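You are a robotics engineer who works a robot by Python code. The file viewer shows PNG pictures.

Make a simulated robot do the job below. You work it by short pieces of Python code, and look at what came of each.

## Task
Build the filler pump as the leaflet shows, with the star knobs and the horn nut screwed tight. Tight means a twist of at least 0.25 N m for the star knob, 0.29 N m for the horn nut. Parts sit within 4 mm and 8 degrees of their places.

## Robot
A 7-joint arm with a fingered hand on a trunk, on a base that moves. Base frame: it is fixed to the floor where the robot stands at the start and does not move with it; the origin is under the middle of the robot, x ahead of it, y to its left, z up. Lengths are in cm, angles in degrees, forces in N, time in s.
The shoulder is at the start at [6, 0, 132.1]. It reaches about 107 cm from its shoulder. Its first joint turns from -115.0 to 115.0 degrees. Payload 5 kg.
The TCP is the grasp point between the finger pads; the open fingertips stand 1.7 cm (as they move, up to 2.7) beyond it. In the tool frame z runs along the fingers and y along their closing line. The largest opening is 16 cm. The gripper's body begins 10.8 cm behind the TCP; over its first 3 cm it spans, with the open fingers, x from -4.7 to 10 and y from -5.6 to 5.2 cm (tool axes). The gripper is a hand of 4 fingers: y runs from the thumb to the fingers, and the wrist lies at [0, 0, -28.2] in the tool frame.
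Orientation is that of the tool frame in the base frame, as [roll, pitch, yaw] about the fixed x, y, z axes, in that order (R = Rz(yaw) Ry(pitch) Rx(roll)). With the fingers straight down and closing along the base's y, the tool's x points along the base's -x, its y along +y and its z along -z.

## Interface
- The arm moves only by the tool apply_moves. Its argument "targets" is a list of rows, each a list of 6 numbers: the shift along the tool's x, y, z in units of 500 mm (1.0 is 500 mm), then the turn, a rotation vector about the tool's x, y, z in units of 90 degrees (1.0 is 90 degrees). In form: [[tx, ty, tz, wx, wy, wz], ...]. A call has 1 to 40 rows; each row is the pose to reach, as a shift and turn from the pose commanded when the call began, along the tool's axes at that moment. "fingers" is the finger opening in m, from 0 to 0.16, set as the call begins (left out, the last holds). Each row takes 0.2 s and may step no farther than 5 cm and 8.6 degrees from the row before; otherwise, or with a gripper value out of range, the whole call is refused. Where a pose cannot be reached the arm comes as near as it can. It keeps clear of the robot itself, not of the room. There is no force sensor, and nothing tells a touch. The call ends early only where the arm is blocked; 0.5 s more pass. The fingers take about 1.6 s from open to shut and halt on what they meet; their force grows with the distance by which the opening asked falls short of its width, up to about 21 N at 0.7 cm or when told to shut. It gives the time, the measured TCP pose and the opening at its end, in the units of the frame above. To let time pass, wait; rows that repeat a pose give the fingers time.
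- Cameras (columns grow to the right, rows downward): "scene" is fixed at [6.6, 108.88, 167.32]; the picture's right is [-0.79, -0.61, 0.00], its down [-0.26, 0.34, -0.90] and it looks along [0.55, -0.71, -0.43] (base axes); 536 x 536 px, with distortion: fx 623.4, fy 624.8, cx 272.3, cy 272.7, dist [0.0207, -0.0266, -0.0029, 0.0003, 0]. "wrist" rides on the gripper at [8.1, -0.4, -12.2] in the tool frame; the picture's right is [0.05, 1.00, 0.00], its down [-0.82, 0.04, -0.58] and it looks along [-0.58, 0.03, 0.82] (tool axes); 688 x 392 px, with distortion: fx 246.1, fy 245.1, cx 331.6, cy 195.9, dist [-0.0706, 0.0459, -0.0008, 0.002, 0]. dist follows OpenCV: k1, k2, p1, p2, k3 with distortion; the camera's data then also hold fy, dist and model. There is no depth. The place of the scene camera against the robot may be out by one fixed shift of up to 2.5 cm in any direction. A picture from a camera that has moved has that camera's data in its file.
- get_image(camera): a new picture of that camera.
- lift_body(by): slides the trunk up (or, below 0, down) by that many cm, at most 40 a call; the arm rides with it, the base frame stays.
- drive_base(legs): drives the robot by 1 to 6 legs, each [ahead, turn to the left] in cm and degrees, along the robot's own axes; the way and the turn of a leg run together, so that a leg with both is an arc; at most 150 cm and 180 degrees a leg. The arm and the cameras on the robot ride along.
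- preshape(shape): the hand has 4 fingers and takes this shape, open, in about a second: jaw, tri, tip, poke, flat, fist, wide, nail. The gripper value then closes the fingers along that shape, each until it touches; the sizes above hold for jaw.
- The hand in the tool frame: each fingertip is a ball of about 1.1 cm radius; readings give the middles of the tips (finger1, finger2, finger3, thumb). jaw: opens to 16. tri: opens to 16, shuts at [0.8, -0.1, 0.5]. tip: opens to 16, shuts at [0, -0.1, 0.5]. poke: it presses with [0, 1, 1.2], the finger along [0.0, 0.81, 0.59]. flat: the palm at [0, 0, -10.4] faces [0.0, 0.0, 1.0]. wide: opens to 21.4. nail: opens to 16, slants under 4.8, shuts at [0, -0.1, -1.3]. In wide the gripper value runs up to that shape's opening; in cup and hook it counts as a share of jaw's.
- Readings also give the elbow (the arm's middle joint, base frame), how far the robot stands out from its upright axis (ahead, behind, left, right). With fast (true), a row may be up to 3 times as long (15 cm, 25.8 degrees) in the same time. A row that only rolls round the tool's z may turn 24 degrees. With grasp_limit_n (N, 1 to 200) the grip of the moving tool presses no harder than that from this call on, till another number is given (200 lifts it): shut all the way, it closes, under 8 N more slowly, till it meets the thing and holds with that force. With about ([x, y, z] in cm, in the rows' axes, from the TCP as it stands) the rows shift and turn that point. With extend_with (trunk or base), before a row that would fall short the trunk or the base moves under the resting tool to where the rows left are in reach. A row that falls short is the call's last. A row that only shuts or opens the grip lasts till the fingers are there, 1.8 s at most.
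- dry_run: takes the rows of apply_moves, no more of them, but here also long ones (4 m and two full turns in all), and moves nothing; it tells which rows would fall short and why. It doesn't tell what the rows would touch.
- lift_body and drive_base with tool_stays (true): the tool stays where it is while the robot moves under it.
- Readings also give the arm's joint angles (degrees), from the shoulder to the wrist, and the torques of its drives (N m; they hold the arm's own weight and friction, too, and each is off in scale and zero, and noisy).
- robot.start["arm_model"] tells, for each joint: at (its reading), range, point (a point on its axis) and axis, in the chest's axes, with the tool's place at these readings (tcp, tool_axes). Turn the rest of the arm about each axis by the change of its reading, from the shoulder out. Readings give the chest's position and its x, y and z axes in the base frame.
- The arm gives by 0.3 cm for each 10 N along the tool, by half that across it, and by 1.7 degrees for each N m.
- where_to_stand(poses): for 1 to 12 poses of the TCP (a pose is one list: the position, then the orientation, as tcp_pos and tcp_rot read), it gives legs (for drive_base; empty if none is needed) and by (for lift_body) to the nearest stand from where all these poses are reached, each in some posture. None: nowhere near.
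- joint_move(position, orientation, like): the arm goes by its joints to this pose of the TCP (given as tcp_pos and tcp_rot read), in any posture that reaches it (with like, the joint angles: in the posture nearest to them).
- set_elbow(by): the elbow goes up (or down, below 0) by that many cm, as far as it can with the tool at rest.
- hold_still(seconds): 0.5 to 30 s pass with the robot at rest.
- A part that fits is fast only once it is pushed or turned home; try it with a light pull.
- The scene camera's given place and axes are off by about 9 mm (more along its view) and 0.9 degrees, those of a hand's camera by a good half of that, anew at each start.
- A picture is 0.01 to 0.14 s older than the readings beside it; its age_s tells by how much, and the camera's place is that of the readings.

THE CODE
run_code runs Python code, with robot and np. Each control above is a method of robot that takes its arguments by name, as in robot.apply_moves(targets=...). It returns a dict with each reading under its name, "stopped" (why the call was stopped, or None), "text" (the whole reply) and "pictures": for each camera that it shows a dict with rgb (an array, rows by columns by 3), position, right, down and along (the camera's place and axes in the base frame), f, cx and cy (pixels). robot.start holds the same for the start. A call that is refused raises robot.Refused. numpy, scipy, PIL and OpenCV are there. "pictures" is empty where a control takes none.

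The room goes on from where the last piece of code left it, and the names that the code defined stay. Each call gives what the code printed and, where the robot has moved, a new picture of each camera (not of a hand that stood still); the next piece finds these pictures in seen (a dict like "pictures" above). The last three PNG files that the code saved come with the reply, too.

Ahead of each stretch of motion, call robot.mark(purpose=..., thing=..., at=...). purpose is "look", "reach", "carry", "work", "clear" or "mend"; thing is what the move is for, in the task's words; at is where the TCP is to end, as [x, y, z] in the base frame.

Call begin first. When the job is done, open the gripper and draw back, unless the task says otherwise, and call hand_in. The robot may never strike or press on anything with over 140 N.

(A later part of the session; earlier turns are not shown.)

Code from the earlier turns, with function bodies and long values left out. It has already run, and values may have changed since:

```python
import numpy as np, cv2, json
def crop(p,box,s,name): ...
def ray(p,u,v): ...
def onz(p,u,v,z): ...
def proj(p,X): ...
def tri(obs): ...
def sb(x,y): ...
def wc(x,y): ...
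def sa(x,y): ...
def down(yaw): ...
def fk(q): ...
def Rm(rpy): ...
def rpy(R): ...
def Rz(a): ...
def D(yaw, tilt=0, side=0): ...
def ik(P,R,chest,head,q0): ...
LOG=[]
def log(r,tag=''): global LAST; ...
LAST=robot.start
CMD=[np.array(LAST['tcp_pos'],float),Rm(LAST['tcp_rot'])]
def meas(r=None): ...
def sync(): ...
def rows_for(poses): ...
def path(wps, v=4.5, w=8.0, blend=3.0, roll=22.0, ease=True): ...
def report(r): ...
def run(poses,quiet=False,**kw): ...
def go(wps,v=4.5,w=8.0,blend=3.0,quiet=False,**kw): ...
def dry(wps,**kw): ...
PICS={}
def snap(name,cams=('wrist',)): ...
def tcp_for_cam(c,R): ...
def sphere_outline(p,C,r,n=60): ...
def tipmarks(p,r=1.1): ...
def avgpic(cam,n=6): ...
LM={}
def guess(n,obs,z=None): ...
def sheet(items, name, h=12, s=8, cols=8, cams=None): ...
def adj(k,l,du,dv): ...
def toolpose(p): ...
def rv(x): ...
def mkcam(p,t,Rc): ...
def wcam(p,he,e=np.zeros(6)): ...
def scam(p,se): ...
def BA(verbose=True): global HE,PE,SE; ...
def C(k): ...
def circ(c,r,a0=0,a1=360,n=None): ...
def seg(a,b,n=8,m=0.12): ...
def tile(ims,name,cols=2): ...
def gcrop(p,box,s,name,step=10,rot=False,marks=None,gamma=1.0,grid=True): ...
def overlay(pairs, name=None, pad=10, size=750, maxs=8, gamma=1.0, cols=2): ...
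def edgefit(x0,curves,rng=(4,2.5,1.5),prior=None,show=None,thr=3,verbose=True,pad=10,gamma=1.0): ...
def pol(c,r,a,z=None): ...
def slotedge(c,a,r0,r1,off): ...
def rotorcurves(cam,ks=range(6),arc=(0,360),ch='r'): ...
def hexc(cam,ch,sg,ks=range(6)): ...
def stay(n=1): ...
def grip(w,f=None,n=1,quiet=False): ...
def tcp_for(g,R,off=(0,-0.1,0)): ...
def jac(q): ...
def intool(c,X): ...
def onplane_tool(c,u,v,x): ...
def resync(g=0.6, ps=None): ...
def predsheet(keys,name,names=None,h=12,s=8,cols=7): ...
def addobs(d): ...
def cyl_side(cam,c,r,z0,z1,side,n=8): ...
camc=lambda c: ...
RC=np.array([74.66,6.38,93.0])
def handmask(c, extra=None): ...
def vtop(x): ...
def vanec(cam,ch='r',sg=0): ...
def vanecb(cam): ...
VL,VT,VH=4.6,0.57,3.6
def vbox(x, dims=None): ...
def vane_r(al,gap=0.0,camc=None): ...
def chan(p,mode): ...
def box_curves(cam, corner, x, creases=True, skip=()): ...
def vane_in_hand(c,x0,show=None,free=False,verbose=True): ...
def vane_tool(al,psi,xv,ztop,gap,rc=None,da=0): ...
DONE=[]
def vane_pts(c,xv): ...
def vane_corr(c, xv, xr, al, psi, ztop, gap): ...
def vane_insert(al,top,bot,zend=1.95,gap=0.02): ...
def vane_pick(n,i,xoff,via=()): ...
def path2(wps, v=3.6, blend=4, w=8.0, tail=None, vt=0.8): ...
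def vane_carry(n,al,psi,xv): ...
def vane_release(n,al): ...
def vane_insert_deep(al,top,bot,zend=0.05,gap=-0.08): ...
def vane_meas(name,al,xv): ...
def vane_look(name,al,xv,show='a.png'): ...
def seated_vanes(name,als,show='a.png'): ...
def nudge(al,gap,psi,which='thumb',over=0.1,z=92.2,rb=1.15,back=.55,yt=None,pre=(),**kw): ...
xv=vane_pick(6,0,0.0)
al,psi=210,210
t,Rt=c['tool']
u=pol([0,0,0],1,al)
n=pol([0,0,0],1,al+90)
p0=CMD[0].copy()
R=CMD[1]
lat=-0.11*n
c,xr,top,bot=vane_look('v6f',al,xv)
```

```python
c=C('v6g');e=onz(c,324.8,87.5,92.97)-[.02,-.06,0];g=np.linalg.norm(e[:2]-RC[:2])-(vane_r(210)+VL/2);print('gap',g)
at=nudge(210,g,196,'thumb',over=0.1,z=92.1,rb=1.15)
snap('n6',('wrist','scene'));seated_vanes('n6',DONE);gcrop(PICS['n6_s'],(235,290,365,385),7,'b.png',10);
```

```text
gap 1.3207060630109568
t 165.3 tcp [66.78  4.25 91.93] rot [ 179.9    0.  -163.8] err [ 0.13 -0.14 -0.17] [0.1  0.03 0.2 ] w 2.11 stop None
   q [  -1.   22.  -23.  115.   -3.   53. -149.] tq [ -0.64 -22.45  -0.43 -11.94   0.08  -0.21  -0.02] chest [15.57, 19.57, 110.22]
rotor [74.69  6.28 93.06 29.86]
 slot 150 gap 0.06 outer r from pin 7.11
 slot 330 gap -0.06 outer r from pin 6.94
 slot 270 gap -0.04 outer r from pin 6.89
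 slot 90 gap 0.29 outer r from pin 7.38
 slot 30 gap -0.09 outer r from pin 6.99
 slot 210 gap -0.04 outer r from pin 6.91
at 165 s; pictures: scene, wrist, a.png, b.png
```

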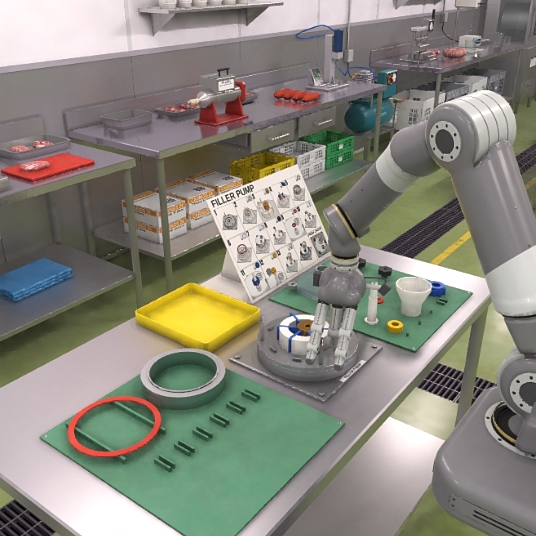

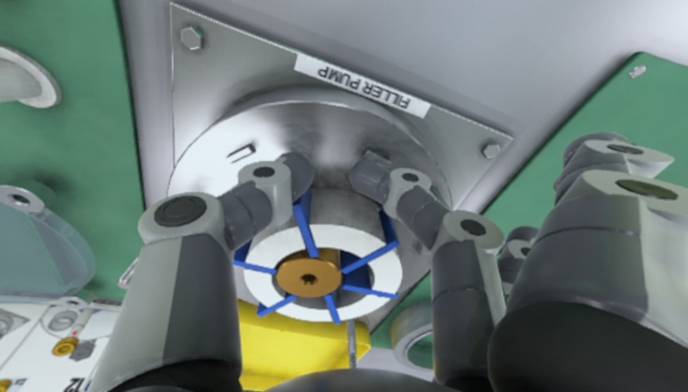

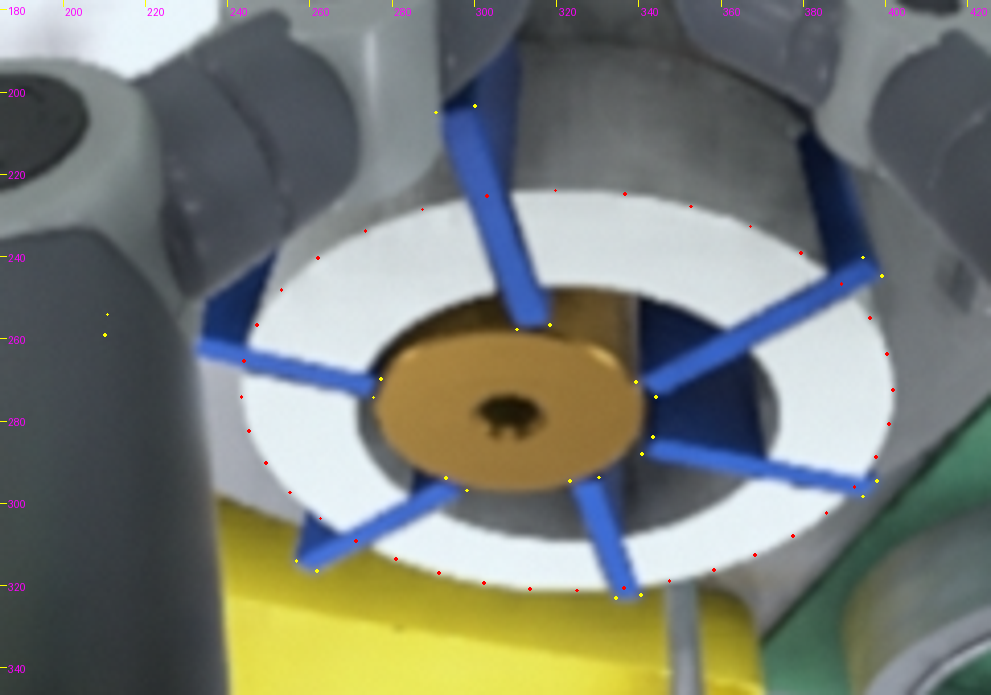

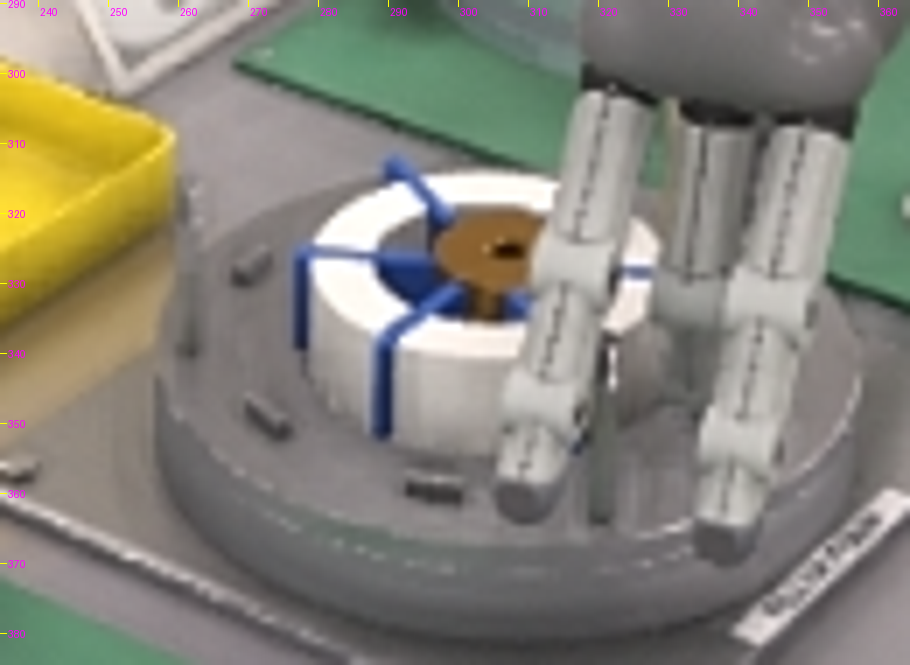

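```python
robot.mark(purpose="clear",thing="vane 6 of 6",at=at(9.1,99.3).tolist())
run(path([(at(9.0,92.8),D(196)),(at(9.1,99.3),D(196))],v=2,blend=1),quiet=True)
at=nudge(90,0.3,95,'thumb',over=0.1,z=92.15,rb=1.15,back=.45,yt=-1.62,pre=[([72,10,100.2],D(130))],fingers=0.007)
snap('n7',('wrist','scene'));seated_vanes('n7',DONE);gcrop(PICS['n7_s'],(235,290,365,385),7,'b.png',10);print(LAST['fingertips'])
```

```text
t 171.7 tcp [76.25 13.45 92.15] rot [179.7  -0.1  94.9] err [-0.02  0.02  0.  ] [ 0.13 -0.29 -0.1 ] w 0.6 stop None
   q [-23.  34. -38. 101.   8.  63. -48.] tq [  0.93 -25.97  -5.57 -10.91  -0.63  -0.46   0.01] chest [15.64, 19.57, 110.26]
rotor [74.65  6.36 93.07 29.96]
 slot 150 gap 0.09 outer r from pin 7.13
 slot 330 gap 0.03 outer r from pin 7.03
 slot 270 gap -0.0 outer r from pin 6.92
 slot 90 gap -0.09 outer r from pin 7.0
 slot 30 gap -0.01 outer r from pin 7.06
 slot 210 gap -0.02 outer r from pin 6.94
[[3.05, 12.48, -1.47], [0.02, 1.34, 0.6], [-3.01, 12.1, -1.2], [-0.04, -1.62, 0.4]]
at 172 s; pictures: scene, wrist, a.png, b.png
```

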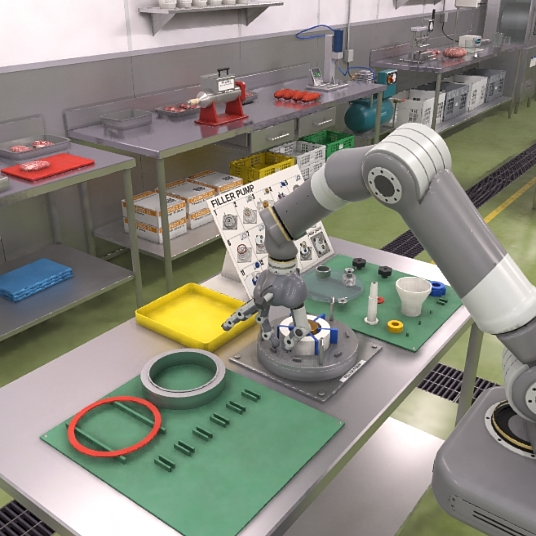

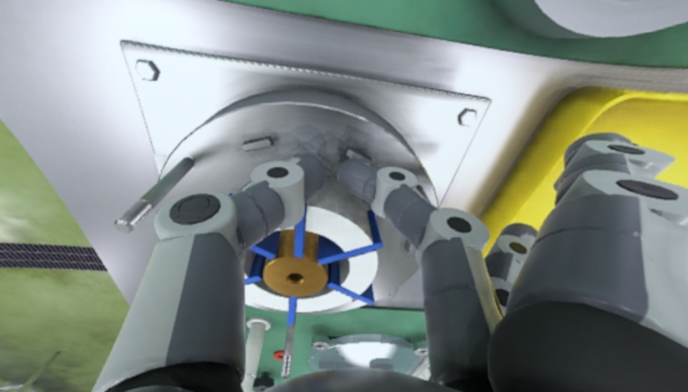

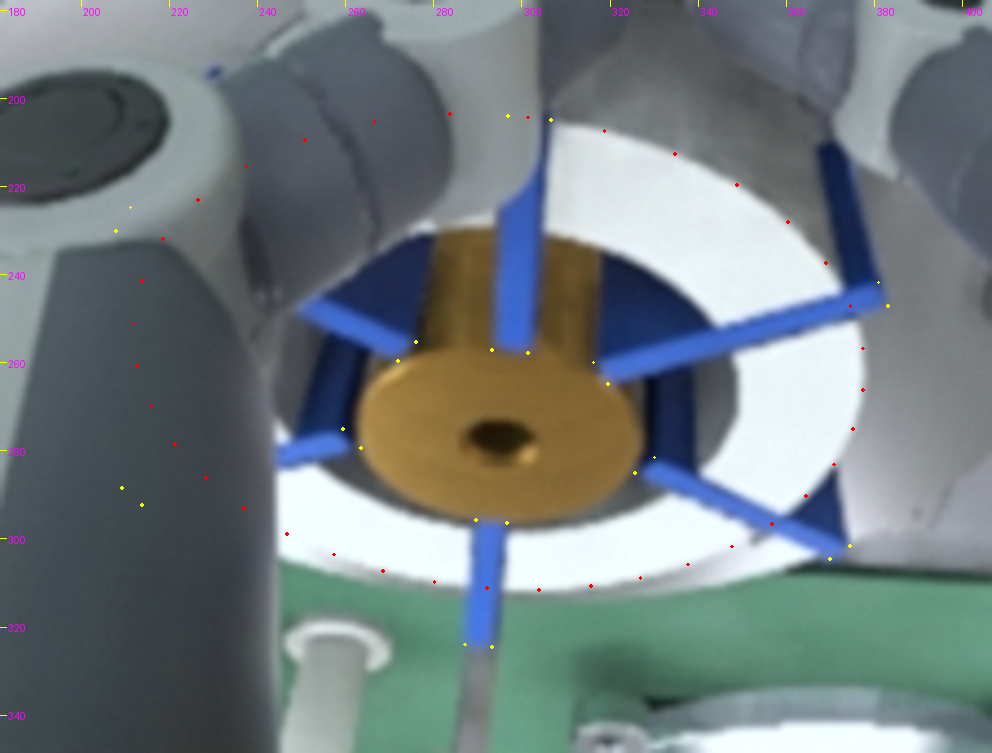

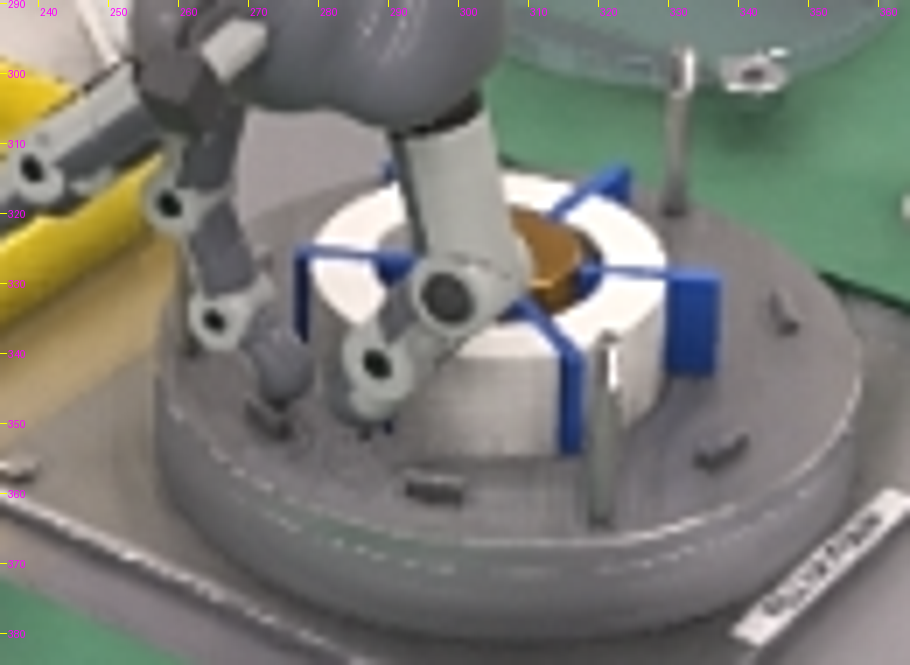

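```python
robot.mark(purpose="clear",thing="vane",at=at(7.9,100.5).tolist())
R=D(95)
run([(at(7.3,92.15),R),(at(7.8,92.2),R)]+[(at(7.9,z),R) for z in (93.2,95,97.3,99.5,100.5)])
snap('n8',('wrist','scene'));seated_vanes('n8',DONE)
robot.mark(purpose="reach",thing="ring",at=[89.2,31.2,96])
go([([86,27,99.5],D(84)),([89.2,31.2,96.5],D(80))],v=3.5,blend=4)
r=log(robot.preshape(shape='wide'));print(r['fingertips'],r['gripper_width'])
snap('g1',('wrist','scene'));
```

```text
t 173.6 tcp [ 76.36  14.35 100.51] rot [179.7  -0.1  95. ] err [ 0.09 -0.07  0.01] [ 0.13 -0.29 -0.  ] w 0.68 stop None
   q [-27.  28. -42.  96.  -0.  75. -47.] tq [  0.77 -24.56  -4.15 -12.38  -0.38  -0.03  -0.04] chest [15.54, 19.56, 110.13]
rotor [74.65  6.42 93.06 30.03]
 slot 150 gap 0.05 outer r from pin 7.09
 slot 330 gap -0.02 outer r from pin 6.98
 slot 270 gap -0.05 outer r from pin 6.88
 slot 90 gap 0.05 outer r from pin 7.14
 slot 30 gap -0.03 outer r from pin 7.04
 slot 210 gap 0.05 outer r from pin 7.01
t 175.7 tcp [89.18 31.21 96.37] rot [-179.7    0.    79.9] err [-0.02  0.01 -0.13] [ 0.05  0.3  -0.1 ] w 0.68 stop None
   q [-31.  51. -39.  64.   5.  89. -22.] tq [  0.1  -33.45  -5.5  -11.78  -0.29  -0.17   0.  ] chest [15.65, 19.52, 110.13]
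[[2.97, 11.96, -1.15], [0.02, 11.37, -0.84], [-2.96, 11.84, -1.03], [0.02, -11.46, -1.06]] 17.25
at 177 s; pictures: scene, wrist, a.png
```

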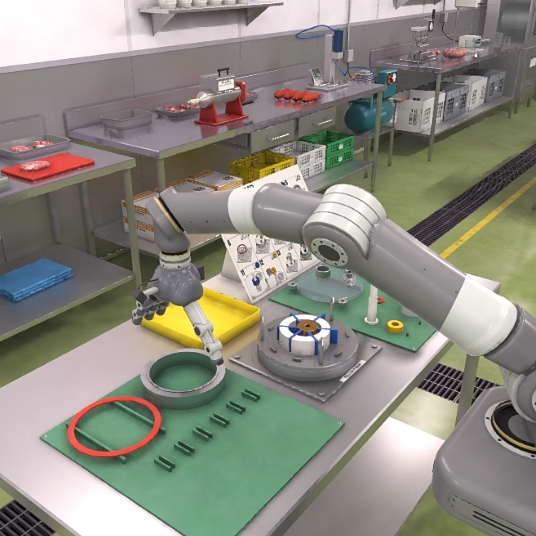

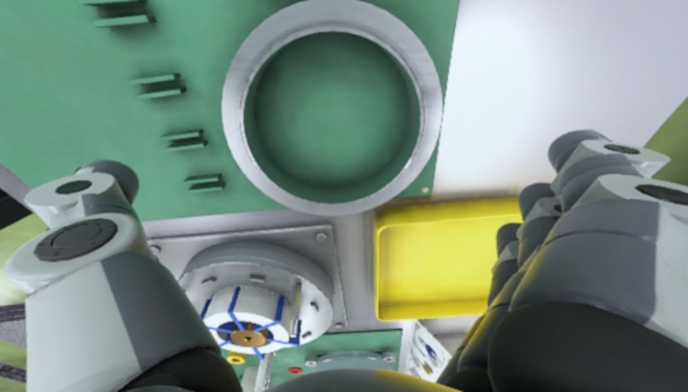

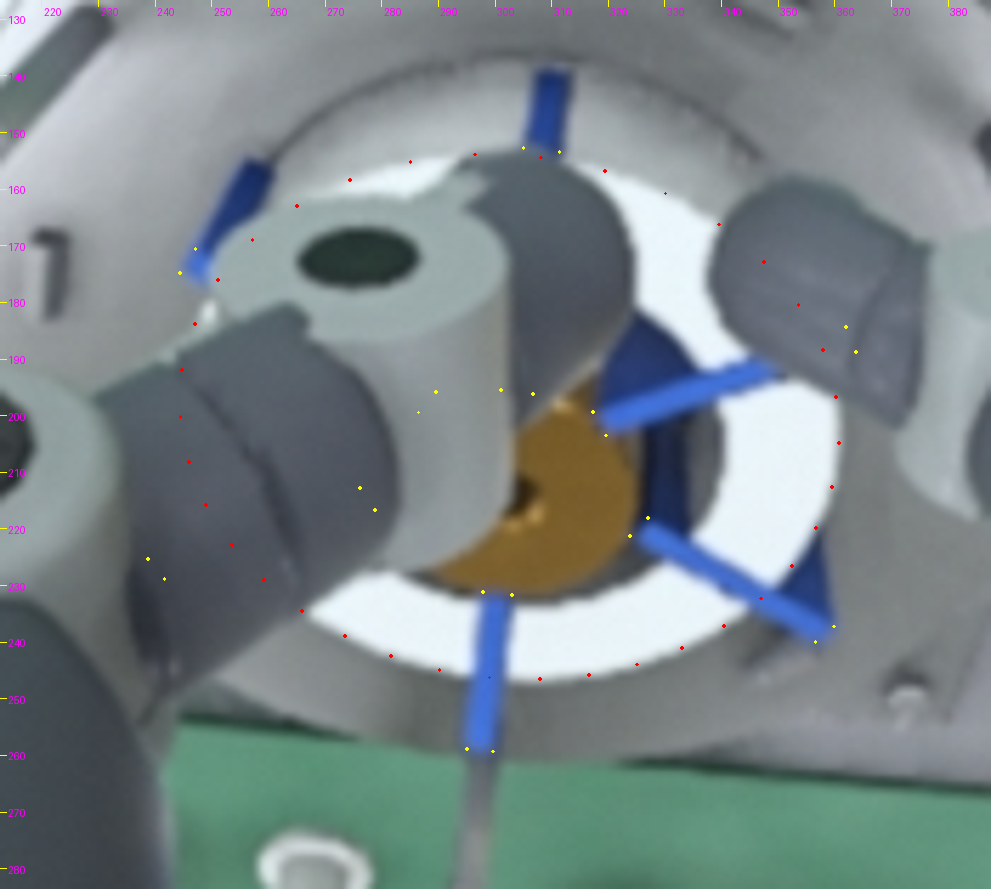

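```python
resync(0.6,PICS['g1'])
cg=C('g1');cs=C('g1_s')
ringc=lambda c,ch='r':[(c,lambda x:circ(x[:3],x[3]),ch,1),(c,lambda x:circ([x[0],x[1],x[2]-x[5]],x[4]),ch,-1)]
xring=edgefit([89.17,31.21,89.11,7.17,9.05,.3],ringc(cg)+ringc(cs)+ringc(handmask(C('v5c')))+ringc(handmask(C('v1g'))),rng=(4,2,1.5))
print(intool(cg,xring[:3]))
t,Rt=cg['tool']
for nm,a,xx in (('th1',(73,187),1.3),('th2',(68,240),1.5),('f1',(622,149),4.15),('f2',(660,193),4.15)): print(nm,onplane_tool(cg,*a,xx))
gcrop(cs,(115,220,245,410),5.5,'a.png',10,marks=tipmarks(dict(cs,tcp=cg['tool'],tips=LAST['fingertips'])))
gcrop(cg,(0,0,688,392),2.2,'b.png',20,marks=tipmarks(dict(cg,tcp=cg['tool']))+[proj(cg,f(xring)) for _,f,_,_ in ringc(cg)]);
```

```text
fit [89.178, 31.22, 89.1, 7.168, 9.003, 0.292] n [72, 66, 71, 50, 57, 17, 43, 42] med 0.11
[0.02 0.02 7.22]
th1 [  1.3  -11.01  -3.64]
th2 [ 1.5  -8.41 -6.77]
f1 [ 4.15 10.78 -3.57]
f2 [ 4.15  8.49 -6.7 ]
at 177 s; pictures: a.png, b.png
```

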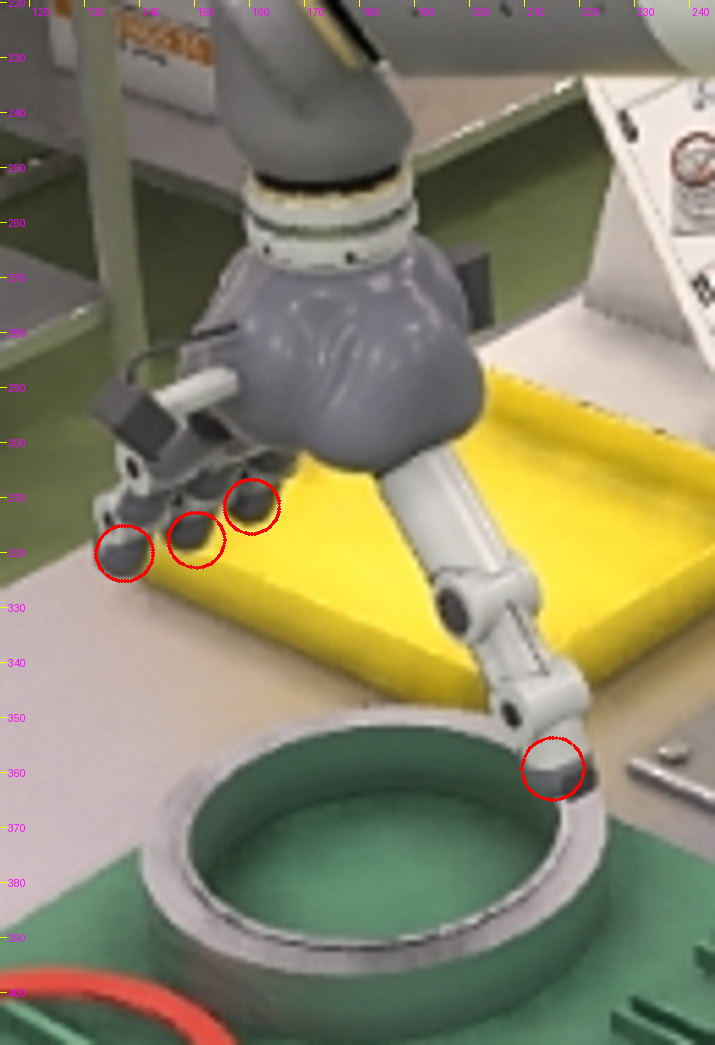

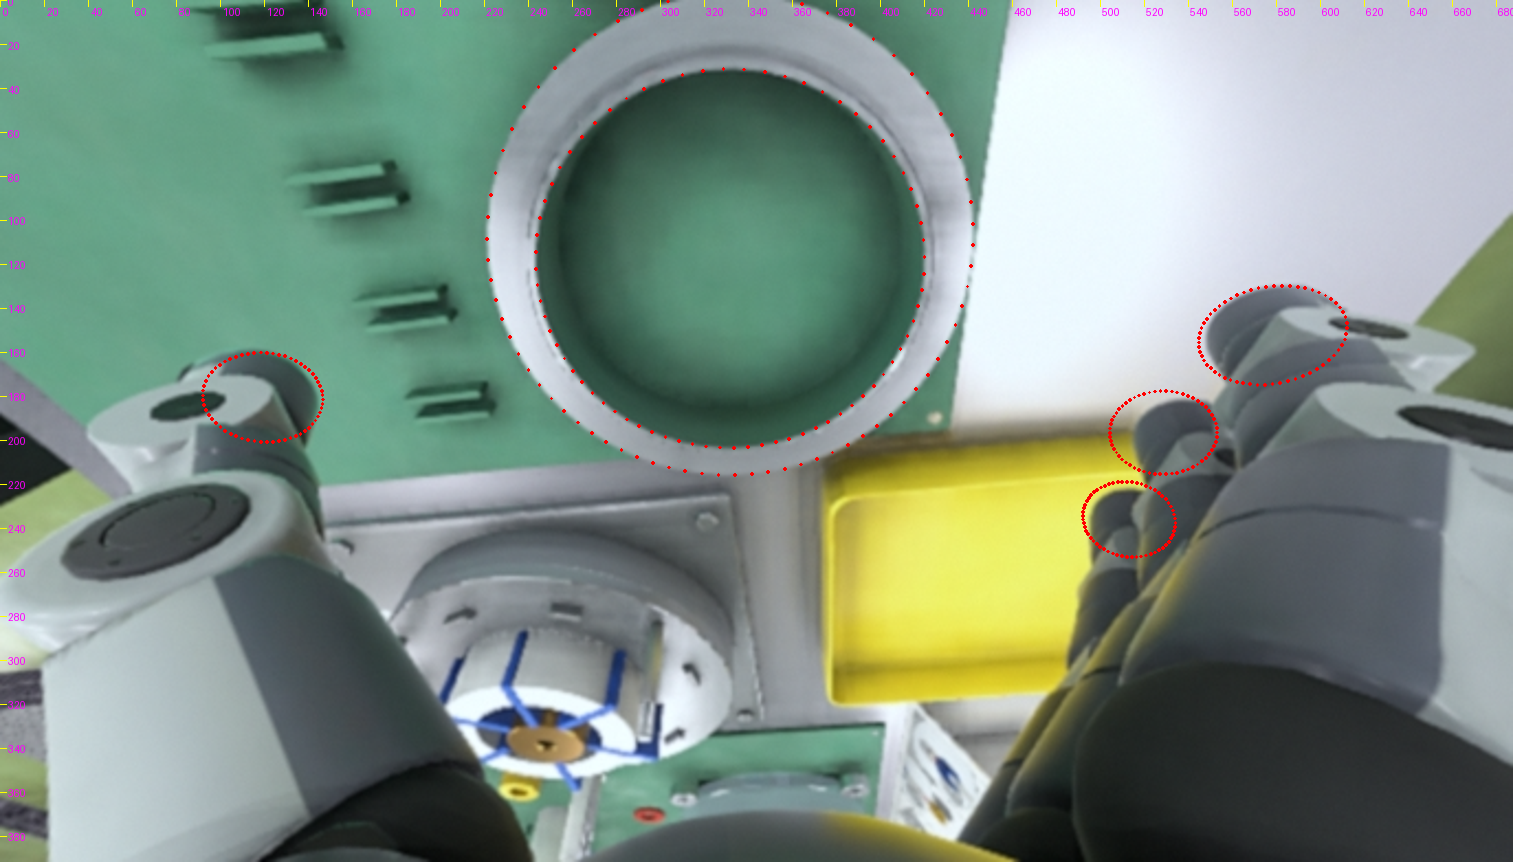

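```python
g=intool(cg,xring[:3]);R=D(80);P=tcp_for([89.18,31.22,87.9],R)
robot.mark(purpose="reach",thing="ring",at=P.tolist())
run(path2([(P+[0,0,2.5],R),(P,R)],v=2,blend=2,vt=.9),fingers=0.2)
snap('g2',('wrist','scene'));c=handmask(C('g2'));print(LAST['fingertips'])
x=edgefit(xring,ringc(c),prior=[1,1,1,.001,.001,.001],rng=(4,2,1.5));print(intool(c,x[:3]))
```

```text
t 178.6 tcp [89.37 31.13 88.05] rot [179.6   0.   80.1] err [ 0.09 -0.07  0.15] [-0.07 -0.39  0.1 ] w 19.91 stop None
   q [-30.  56. -36.  69.  11.  77. -20.] tq [  0.51 -34.84  -6.15 -11.32  -0.25  -0.24   0.  ] chest [15.68, 19.52, 110.13]
[[3.03, 11.04, -0.67], [0.0, 11.19, -0.76], [-2.98, 11.08, -0.71], [-0.06, -11.36, -1.0]]
fit [89.185, 31.15, 89.087, 7.187, 9.003, 0.291] n [71, 50] med 0.1
[ 0.01 -0.13 -1.12]
at 179 s; pictures: scene, wrist
```

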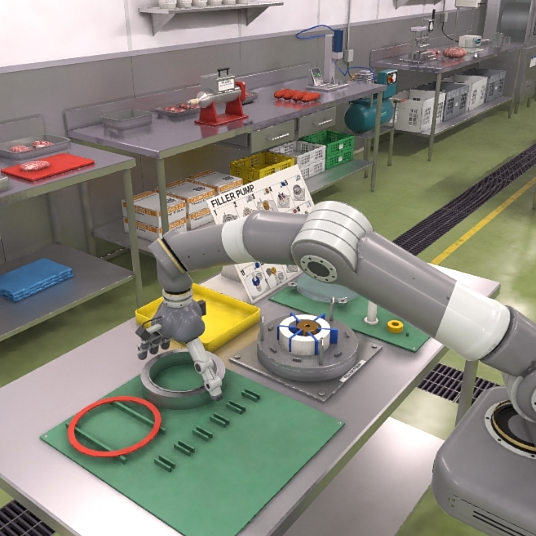

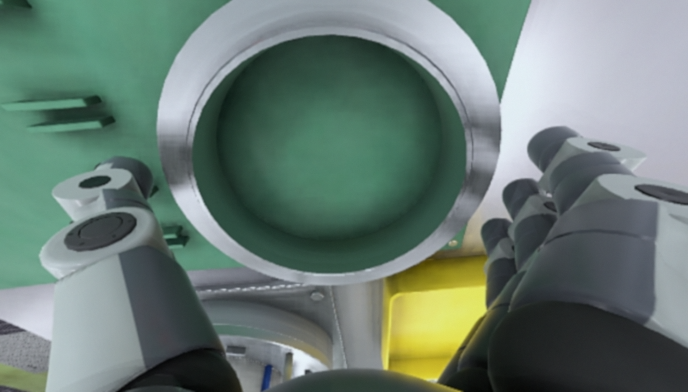

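```python
run([(CMD[0]+[0,0,-.15],CMD[1])],quiet=True)
grip(16.0,21)
snap('g3');c=handmask(C('g3'))
x=edgefit(x,ringc(c),prior=[1,1,1,.001,.001,.001],rng=(4,2,1.5));g3=intool(c,x[:3]);print(g3)
```

```text
t 180.3 tcp [89.17 31.19 88.11] rot [-179.9   -0.1   80.1] err [-0.11 -0.01  0.36] [0.12 0.08 0.1 ] w 18.06 stop None
   q [-30.  56. -36.  68.  11.  78. -20.] tq [  1.27 -31.99  -5.93 -11.8   -0.22  -0.85   0.04] chest [15.62, 19.51, 110.14]
   tips [[2.95, 9.68, 0.24], [0.0, 10.11, 0.05], [-2.96, 9.68, 0.2], [-0.03, -10.07, -0.08]]
fit [89.23, 31.197, 89.157, 7.187, 9.003, 0.291] n [71, 45] med 0.1
[ 0.01  0.1  -1.09]
at 180 s; pictures: scene, wrist
```

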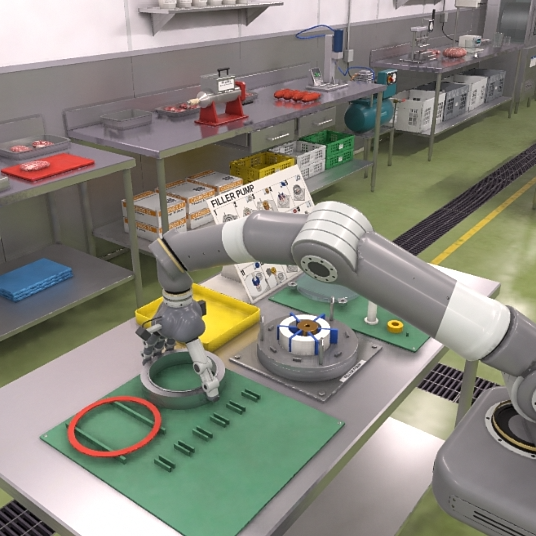

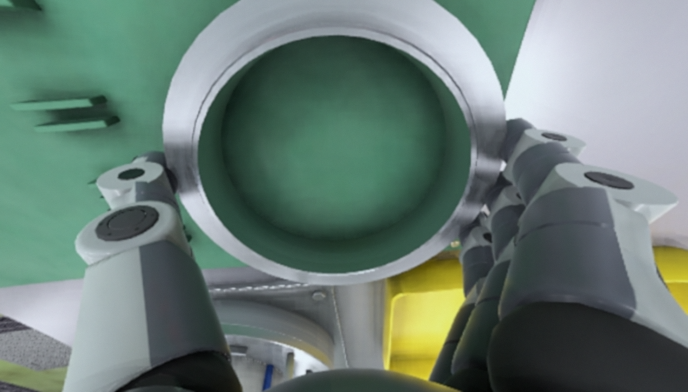

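```python
def ring_in_hand(c,x0,show=None,radii=(7.187,9.003,.291)):
    t,R=c['tool']
    def f(r,dz):
        return lambda x:(circ([0,0,dz],r)*[1,-1,1]@rv([x[3],x[4],0]).T+x[:3])@R.T+t
    cv=[(c,f(radii[0],0),'r',1),(c,f(radii[1],radii[2]),'r',-1)]
    return edgefit(x0,cv,prior=[1,1,1,5,5],rng=(5,2.5,1.5),show=show)
xh0=ring_in_hand(c,[*g3,0,0])
robot.mark(purpose="carry",thing="ring",at=[74.65,5.17,91.9])
p0=CMD[0].copy()
run([(p0+[0,0,z],CMD[1]) for z in (.4,1.0,1.8,2.8,3.6)])
snap('g4',('wrist','scene'));c=handmask(C('g4'));xh=ring_in_hand(c,xh0,'a.png');print(LAST['fingertips'])
```

```text
fit [0.006, 0.1, -1.087, -0.101, -0.17] n [71, 45] med 0.1
t 181.8 tcp [89.34 31.28 91.53] rot [179.7  -0.1  80. ] err [0.06 0.08 0.18] [ 0.05 -0.31 -0.  ] w 15.92 stop None
   q [-30.  53. -37.  68.   8.  81. -20.] tq [  0.5  -33.5   -5.73 -11.95  -0.43  -0.06   0.01] chest [15.69, 19.52, 110.13]
fit [0.019, 0.131, -0.624, 0.225, -3.336] n [16, 6] med 0.22
[[2.97, 8.98, 0.57], [0.06, 9.04, 0.64], [-3.09, 9.03, 0.6], [-0.05, -9.19, 0.57]]
at 182 s; pictures: scene, wrist, a.png
```

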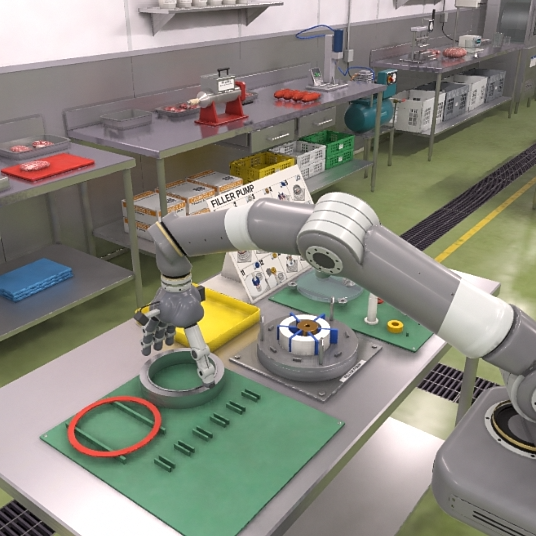

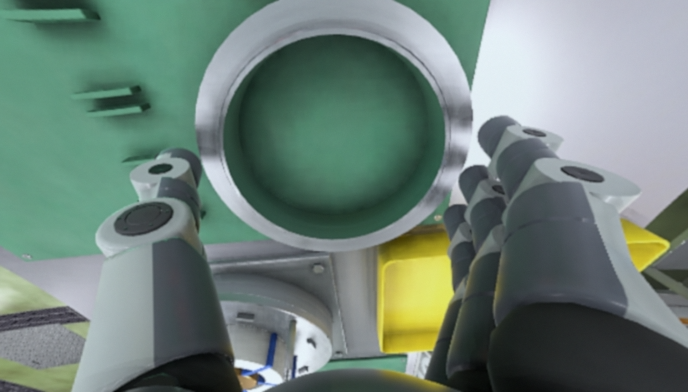

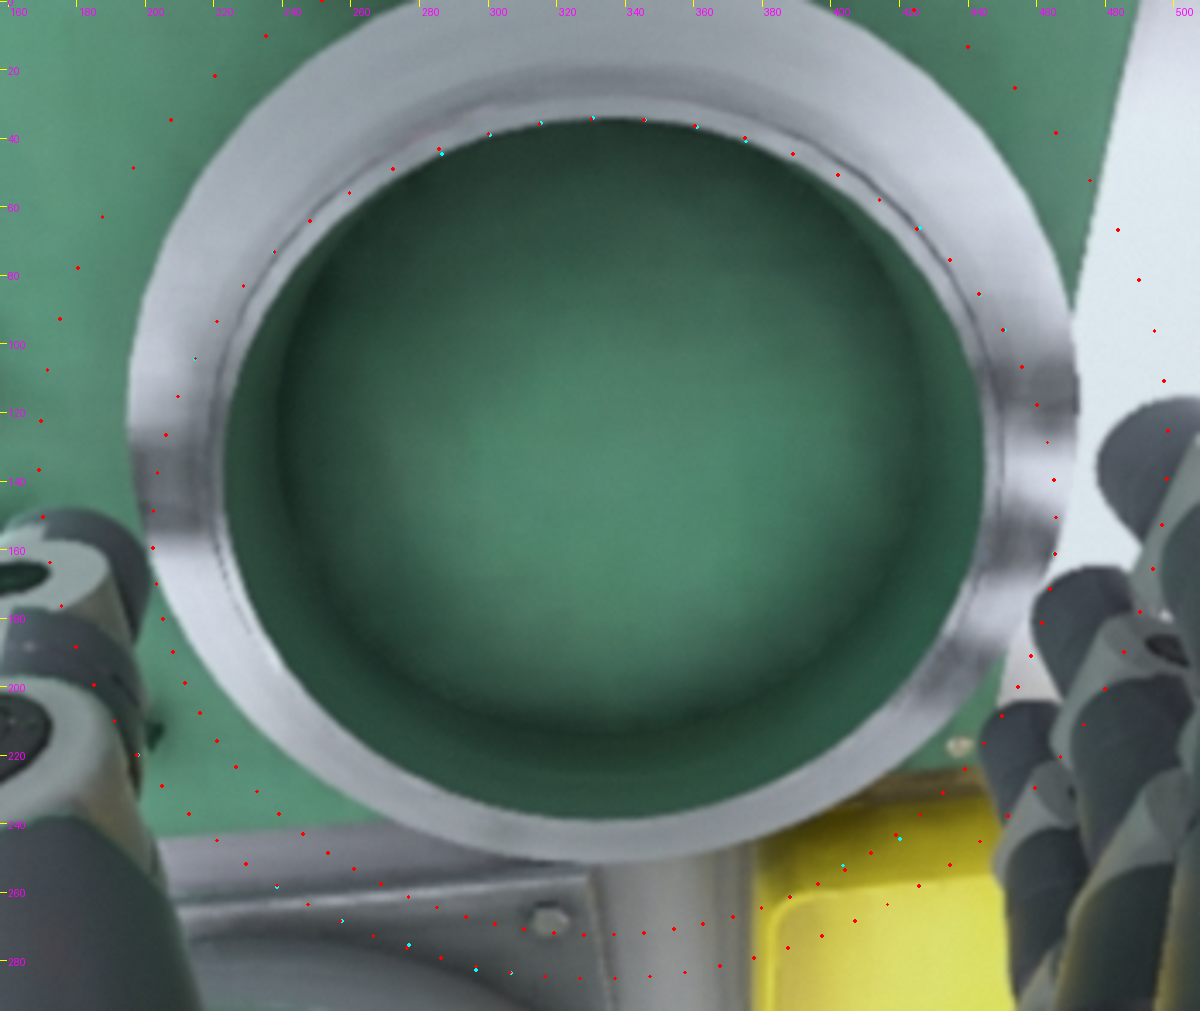

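```python
c=handmask(C('g4'));cs=C('g4_s')
xring=edgefit([89.2,31.2,89.1,7.187,9.003,.291],ringc(c)+ringc(cs),prior=[1,1,1,.001,.001,.001],rng=(7,4,2,1.5),show='a.png')
for l in LOG[-5:]: print(l['time'],l['tcp_pos'],l['joint torques'],l['gripper_width'])
def lever(q=None):
    q=np.array(q or LAST['joint angles']);J=jac(q);return J[2]*0.30   # N m per N of vertical load
print('levers',lever())
gcrop(PICS['g2_s'],(120,280,240,410),8,'b.png',10);
```

```text
fit [89.498, 31.19, 89.108, 7.186, 9.003, 0.291] n [72, 50, 62, 54] med 0.2
176.6 [89.19, 31.21, 96.37] [0.5, -33.46, -5.95, -12.09, -0.36, -0.08, 0.0] 17.25
178.6 [89.37, 31.13, 88.05] [0.51, -34.84, -6.15, -11.32, -0.25, -0.24, 0.0] 19.91
179.1 [89.42, 31.19, 87.81] [0.63, -34.22, -6.16, -11.35, -0.34, -0.15, -0.02] 19.91
180.3 [89.17, 31.19, 88.11] [1.27, -31.99, -5.93, -11.8, -0.22, -0.85, 0.04] 18.06
181.8 [89.34, 31.28, 91.53] [0.5, -33.5, -5.73, -11.95, -0.43, -0.06, 0.01] 15.92
levers [ 0.   -0.65 -0.19 -0.33  0.   -0.    0.  ]
at 182 s; pictures: a.png, b.png
```

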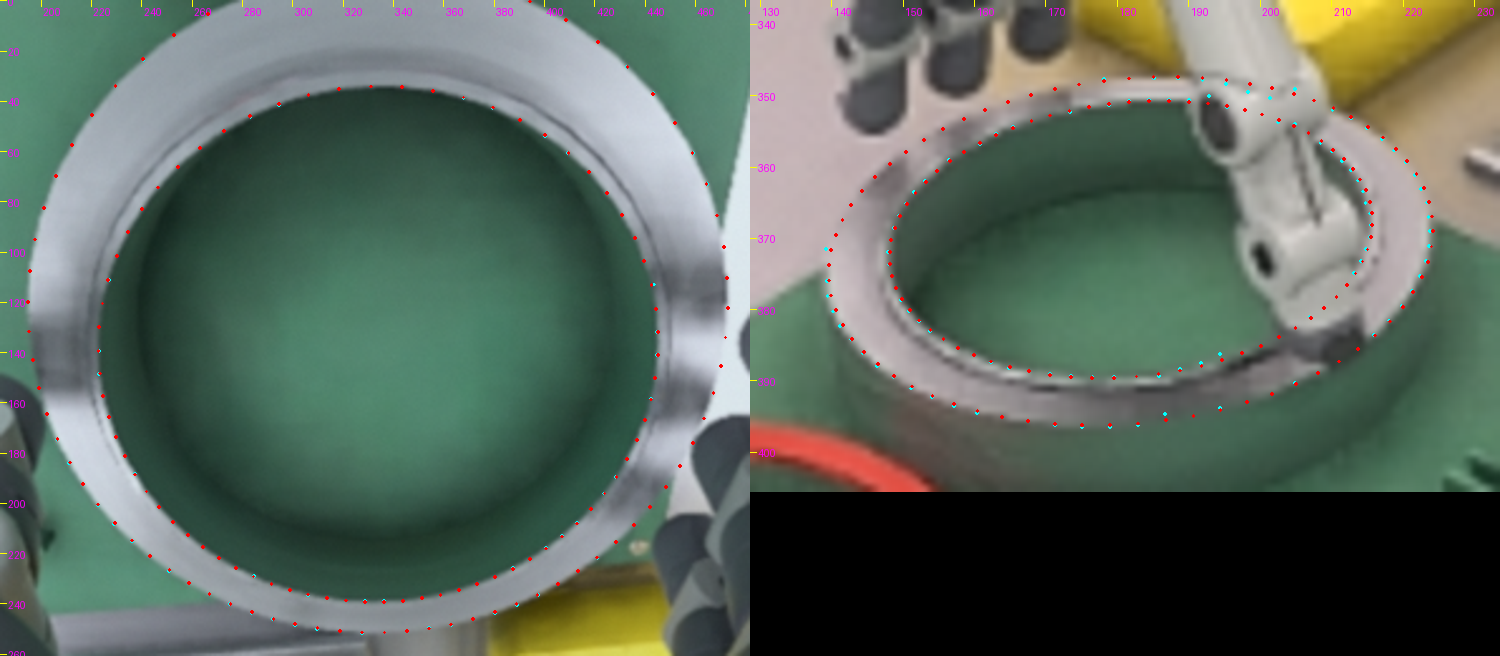

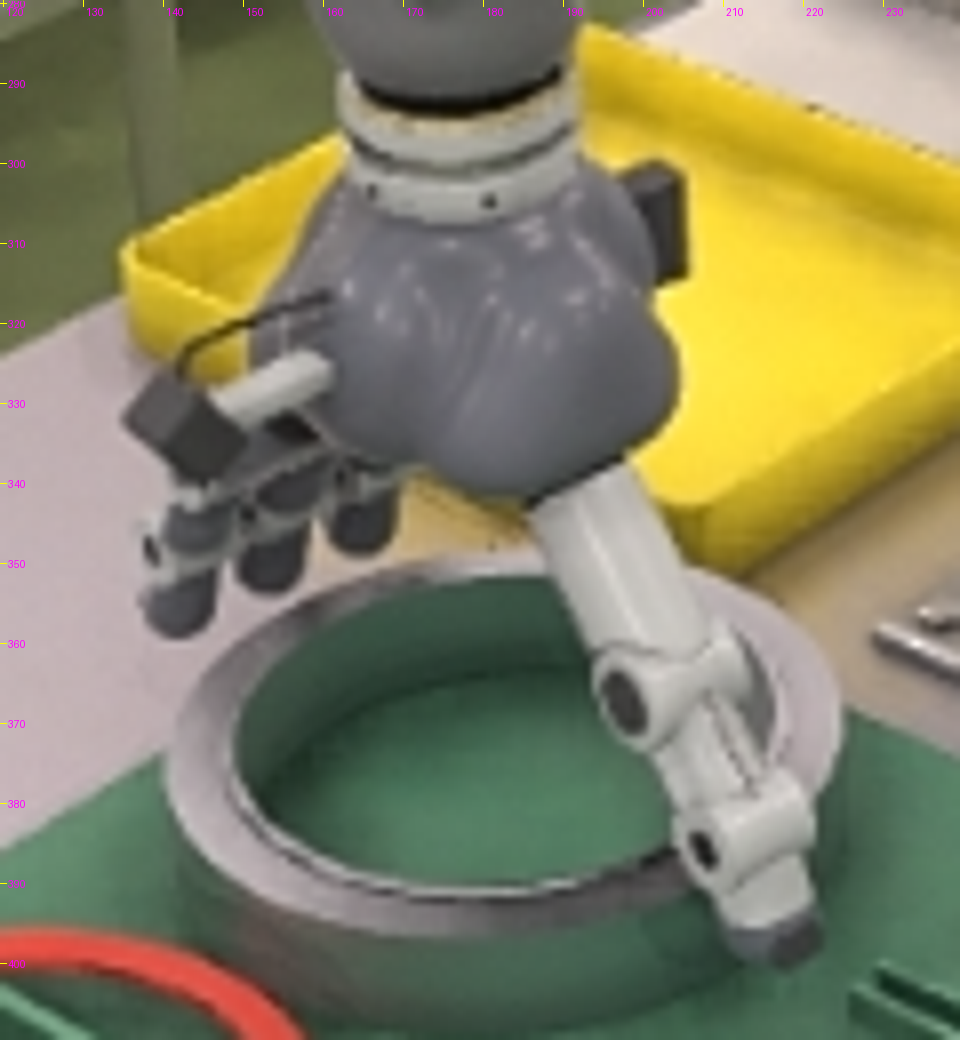

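```python
R=D(80);P=tcp_for([89.48,31.19,87.6],R,(0,0.05,0))
robot.mark(purpose="mend",thing="ring (regrip deeper)",at=P.tolist())
p0=CMD[0].copy()
run([(P*[1,1,0]+[0,0,p0[2]],R)]*2+[(P+[0,0,z],R) for z in (3.2,2.4,1.5,.7,0)],fingers=0.2,grasp_limit_n=200)
print(LAST['fingertips'])
run([(P+[0,0,z],R) for z in (-.05,-.15,-.25,-.35,-.45,-.5,-.5,-.5)],fingers=0.15)
print(LAST['fingertips'])
snap('g5');c=handmask(C('g5'));xh0=ring_in_hand(c,[0,0,-1.8,0,0])
```

```text
t 183.7 tcp [89.5  31.23 87.66] rot [179.7   0.   80. ] err [0.07 0.03 0.06] [-0.05 -0.3  -0.  ] w 19.77 stop None
   q [-30.  56. -37.  68.  12.  77. -20.] tq [  1.06 -33.79  -6.2  -11.71  -0.42  -0.1   -0.01] chest [15.67, 19.52, 110.08]
[[3.01, 11.13, -0.73], [-0.03, 10.96, -0.69], [-2.92, 11.12, -0.76], [0.06, -11.34, -1.0]]
t 186.0 tcp [89.36 31.28 87.79] rot [179.9  -0.2  80. ] err [-0.07  0.08  0.69] [ 0.18 -0.13 -0.  ] w 17.83 stop None
   q [-30.  56. -37.  68.  11.  78. -20.] tq [  0.27 -27.68  -4.02  -8.14  -0.31  -0.17   0.01] chest [15.61, 19.5, 110.08]
[[2.96, 9.68, 0.39], [-0.01, 10.12, 0.0], [-2.97, 9.64, 0.3], [0.02, -10.14, -0.11]]
fit [0.052, 0.102, -1.413, 0.071, -0.194] n [70, 44] med 0.1
at 186 s; pictures: scene, wrist
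```

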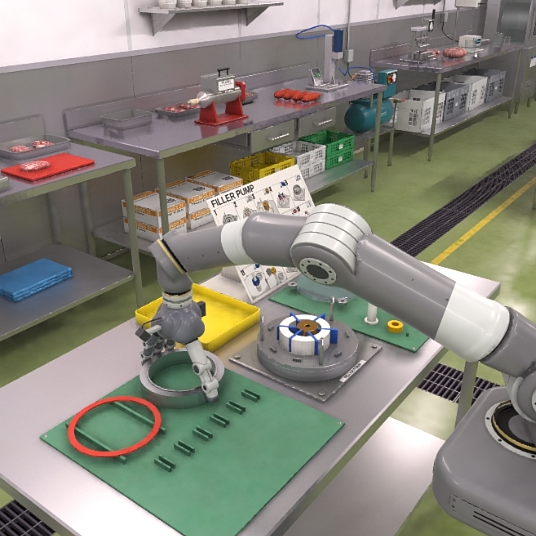

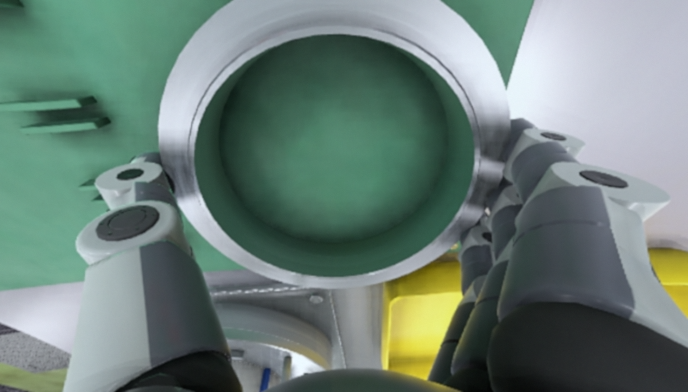

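```python
robot.mark(purpose="carry",thing="ring",at=[74.65,5.17,91.9])
p0=CMD[0].copy()
run([(p0+[0,0,z],CMD[1]) for z in (.3,.6,.85,1.1,1.3,1.5)])
snap('g6',('wrist','scene'));c=handmask(C('g6'));xh=ring_in_hand(c,xh0,'a.png');print(LAST['fingertips'])
t,Rt=c['tool'];print(t+Rt@xh[:3])
```

```text
t 187.5 tcp [89.51 31.28 88.38] rot [179.8  -0.1  80. ] err [ 0.08  0.08 -0.22] [ 0.06 -0.21 -0.  ] w 17.62 stop None
   q [-30.  56. -37.  68.  11.  78. -20.] tq [  0.37 -37.81  -7.07 -13.43  -0.26  -0.27   0.04] chest [15.7, 19.51, 110.08]
fit [0.075, 0.073, -1.113, -3.005, -0.911] n [36, 20] med 0.31
[[3.05, 9.51, 0.31], [0.01, 9.94, 0.04], [-3.06, 9.53, 0.35], [0.02, -10.04, 0.04]]
[89.56 31.33 89.53]
at 188 s; pictures: scene, wrist, a.png
```

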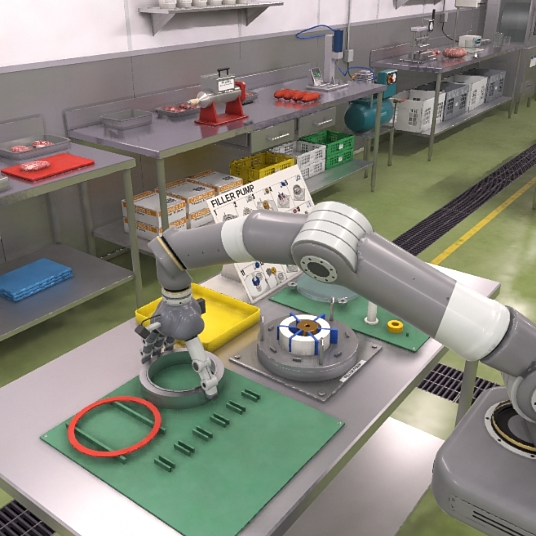

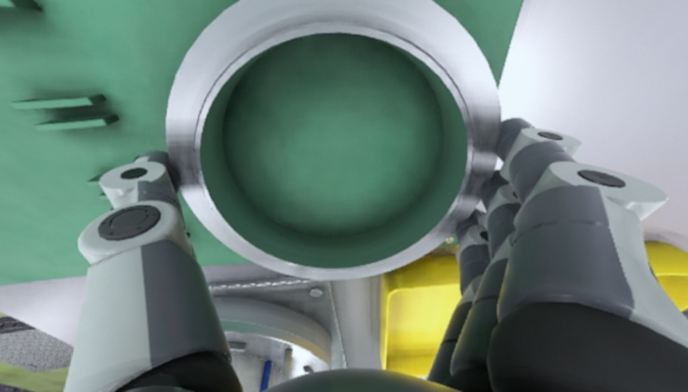

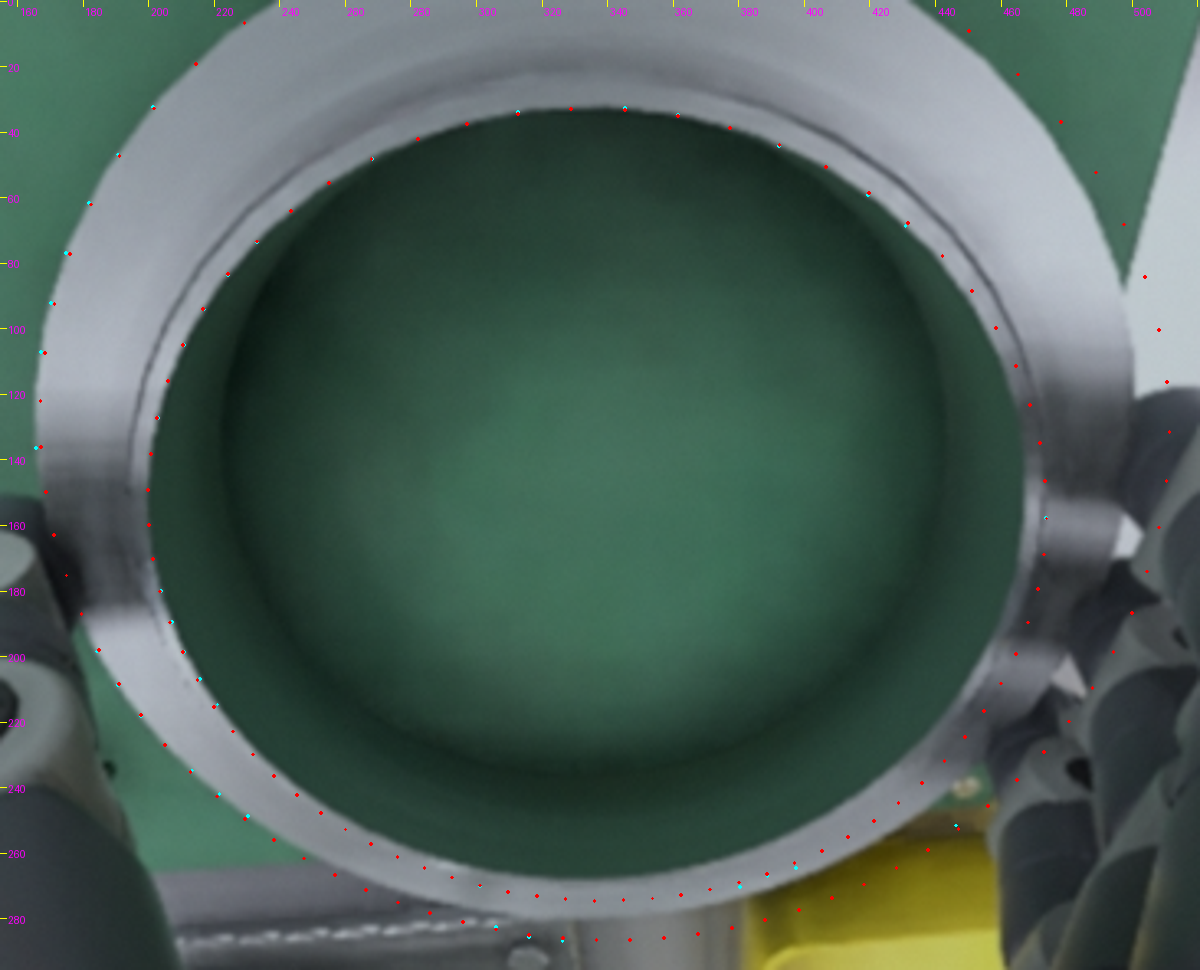

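```python
xh=ring_in_hand(c,[0.05,0.05,-.72,0,0],'a.png');print(t+Rt@xh[:3])
r=robot.get_image(camera='wrist');print(np.abs(r['pictures']['wrist']['rgb'].astype(float)-PICS['g6']['rgb']).mean())
tile([gcrop(PICS[k],(130,330,235,415),7,None,10) for k in('g4_s','g6_s')],'b.png')
```

```text
fit [0.079, 0.092, -0.694, 0.228, -0.053] n [72, 46] med 0.1
[89.58 31.33 89.11]
19.8640741180193
at 188 s; pictures: a.png, b.png
```

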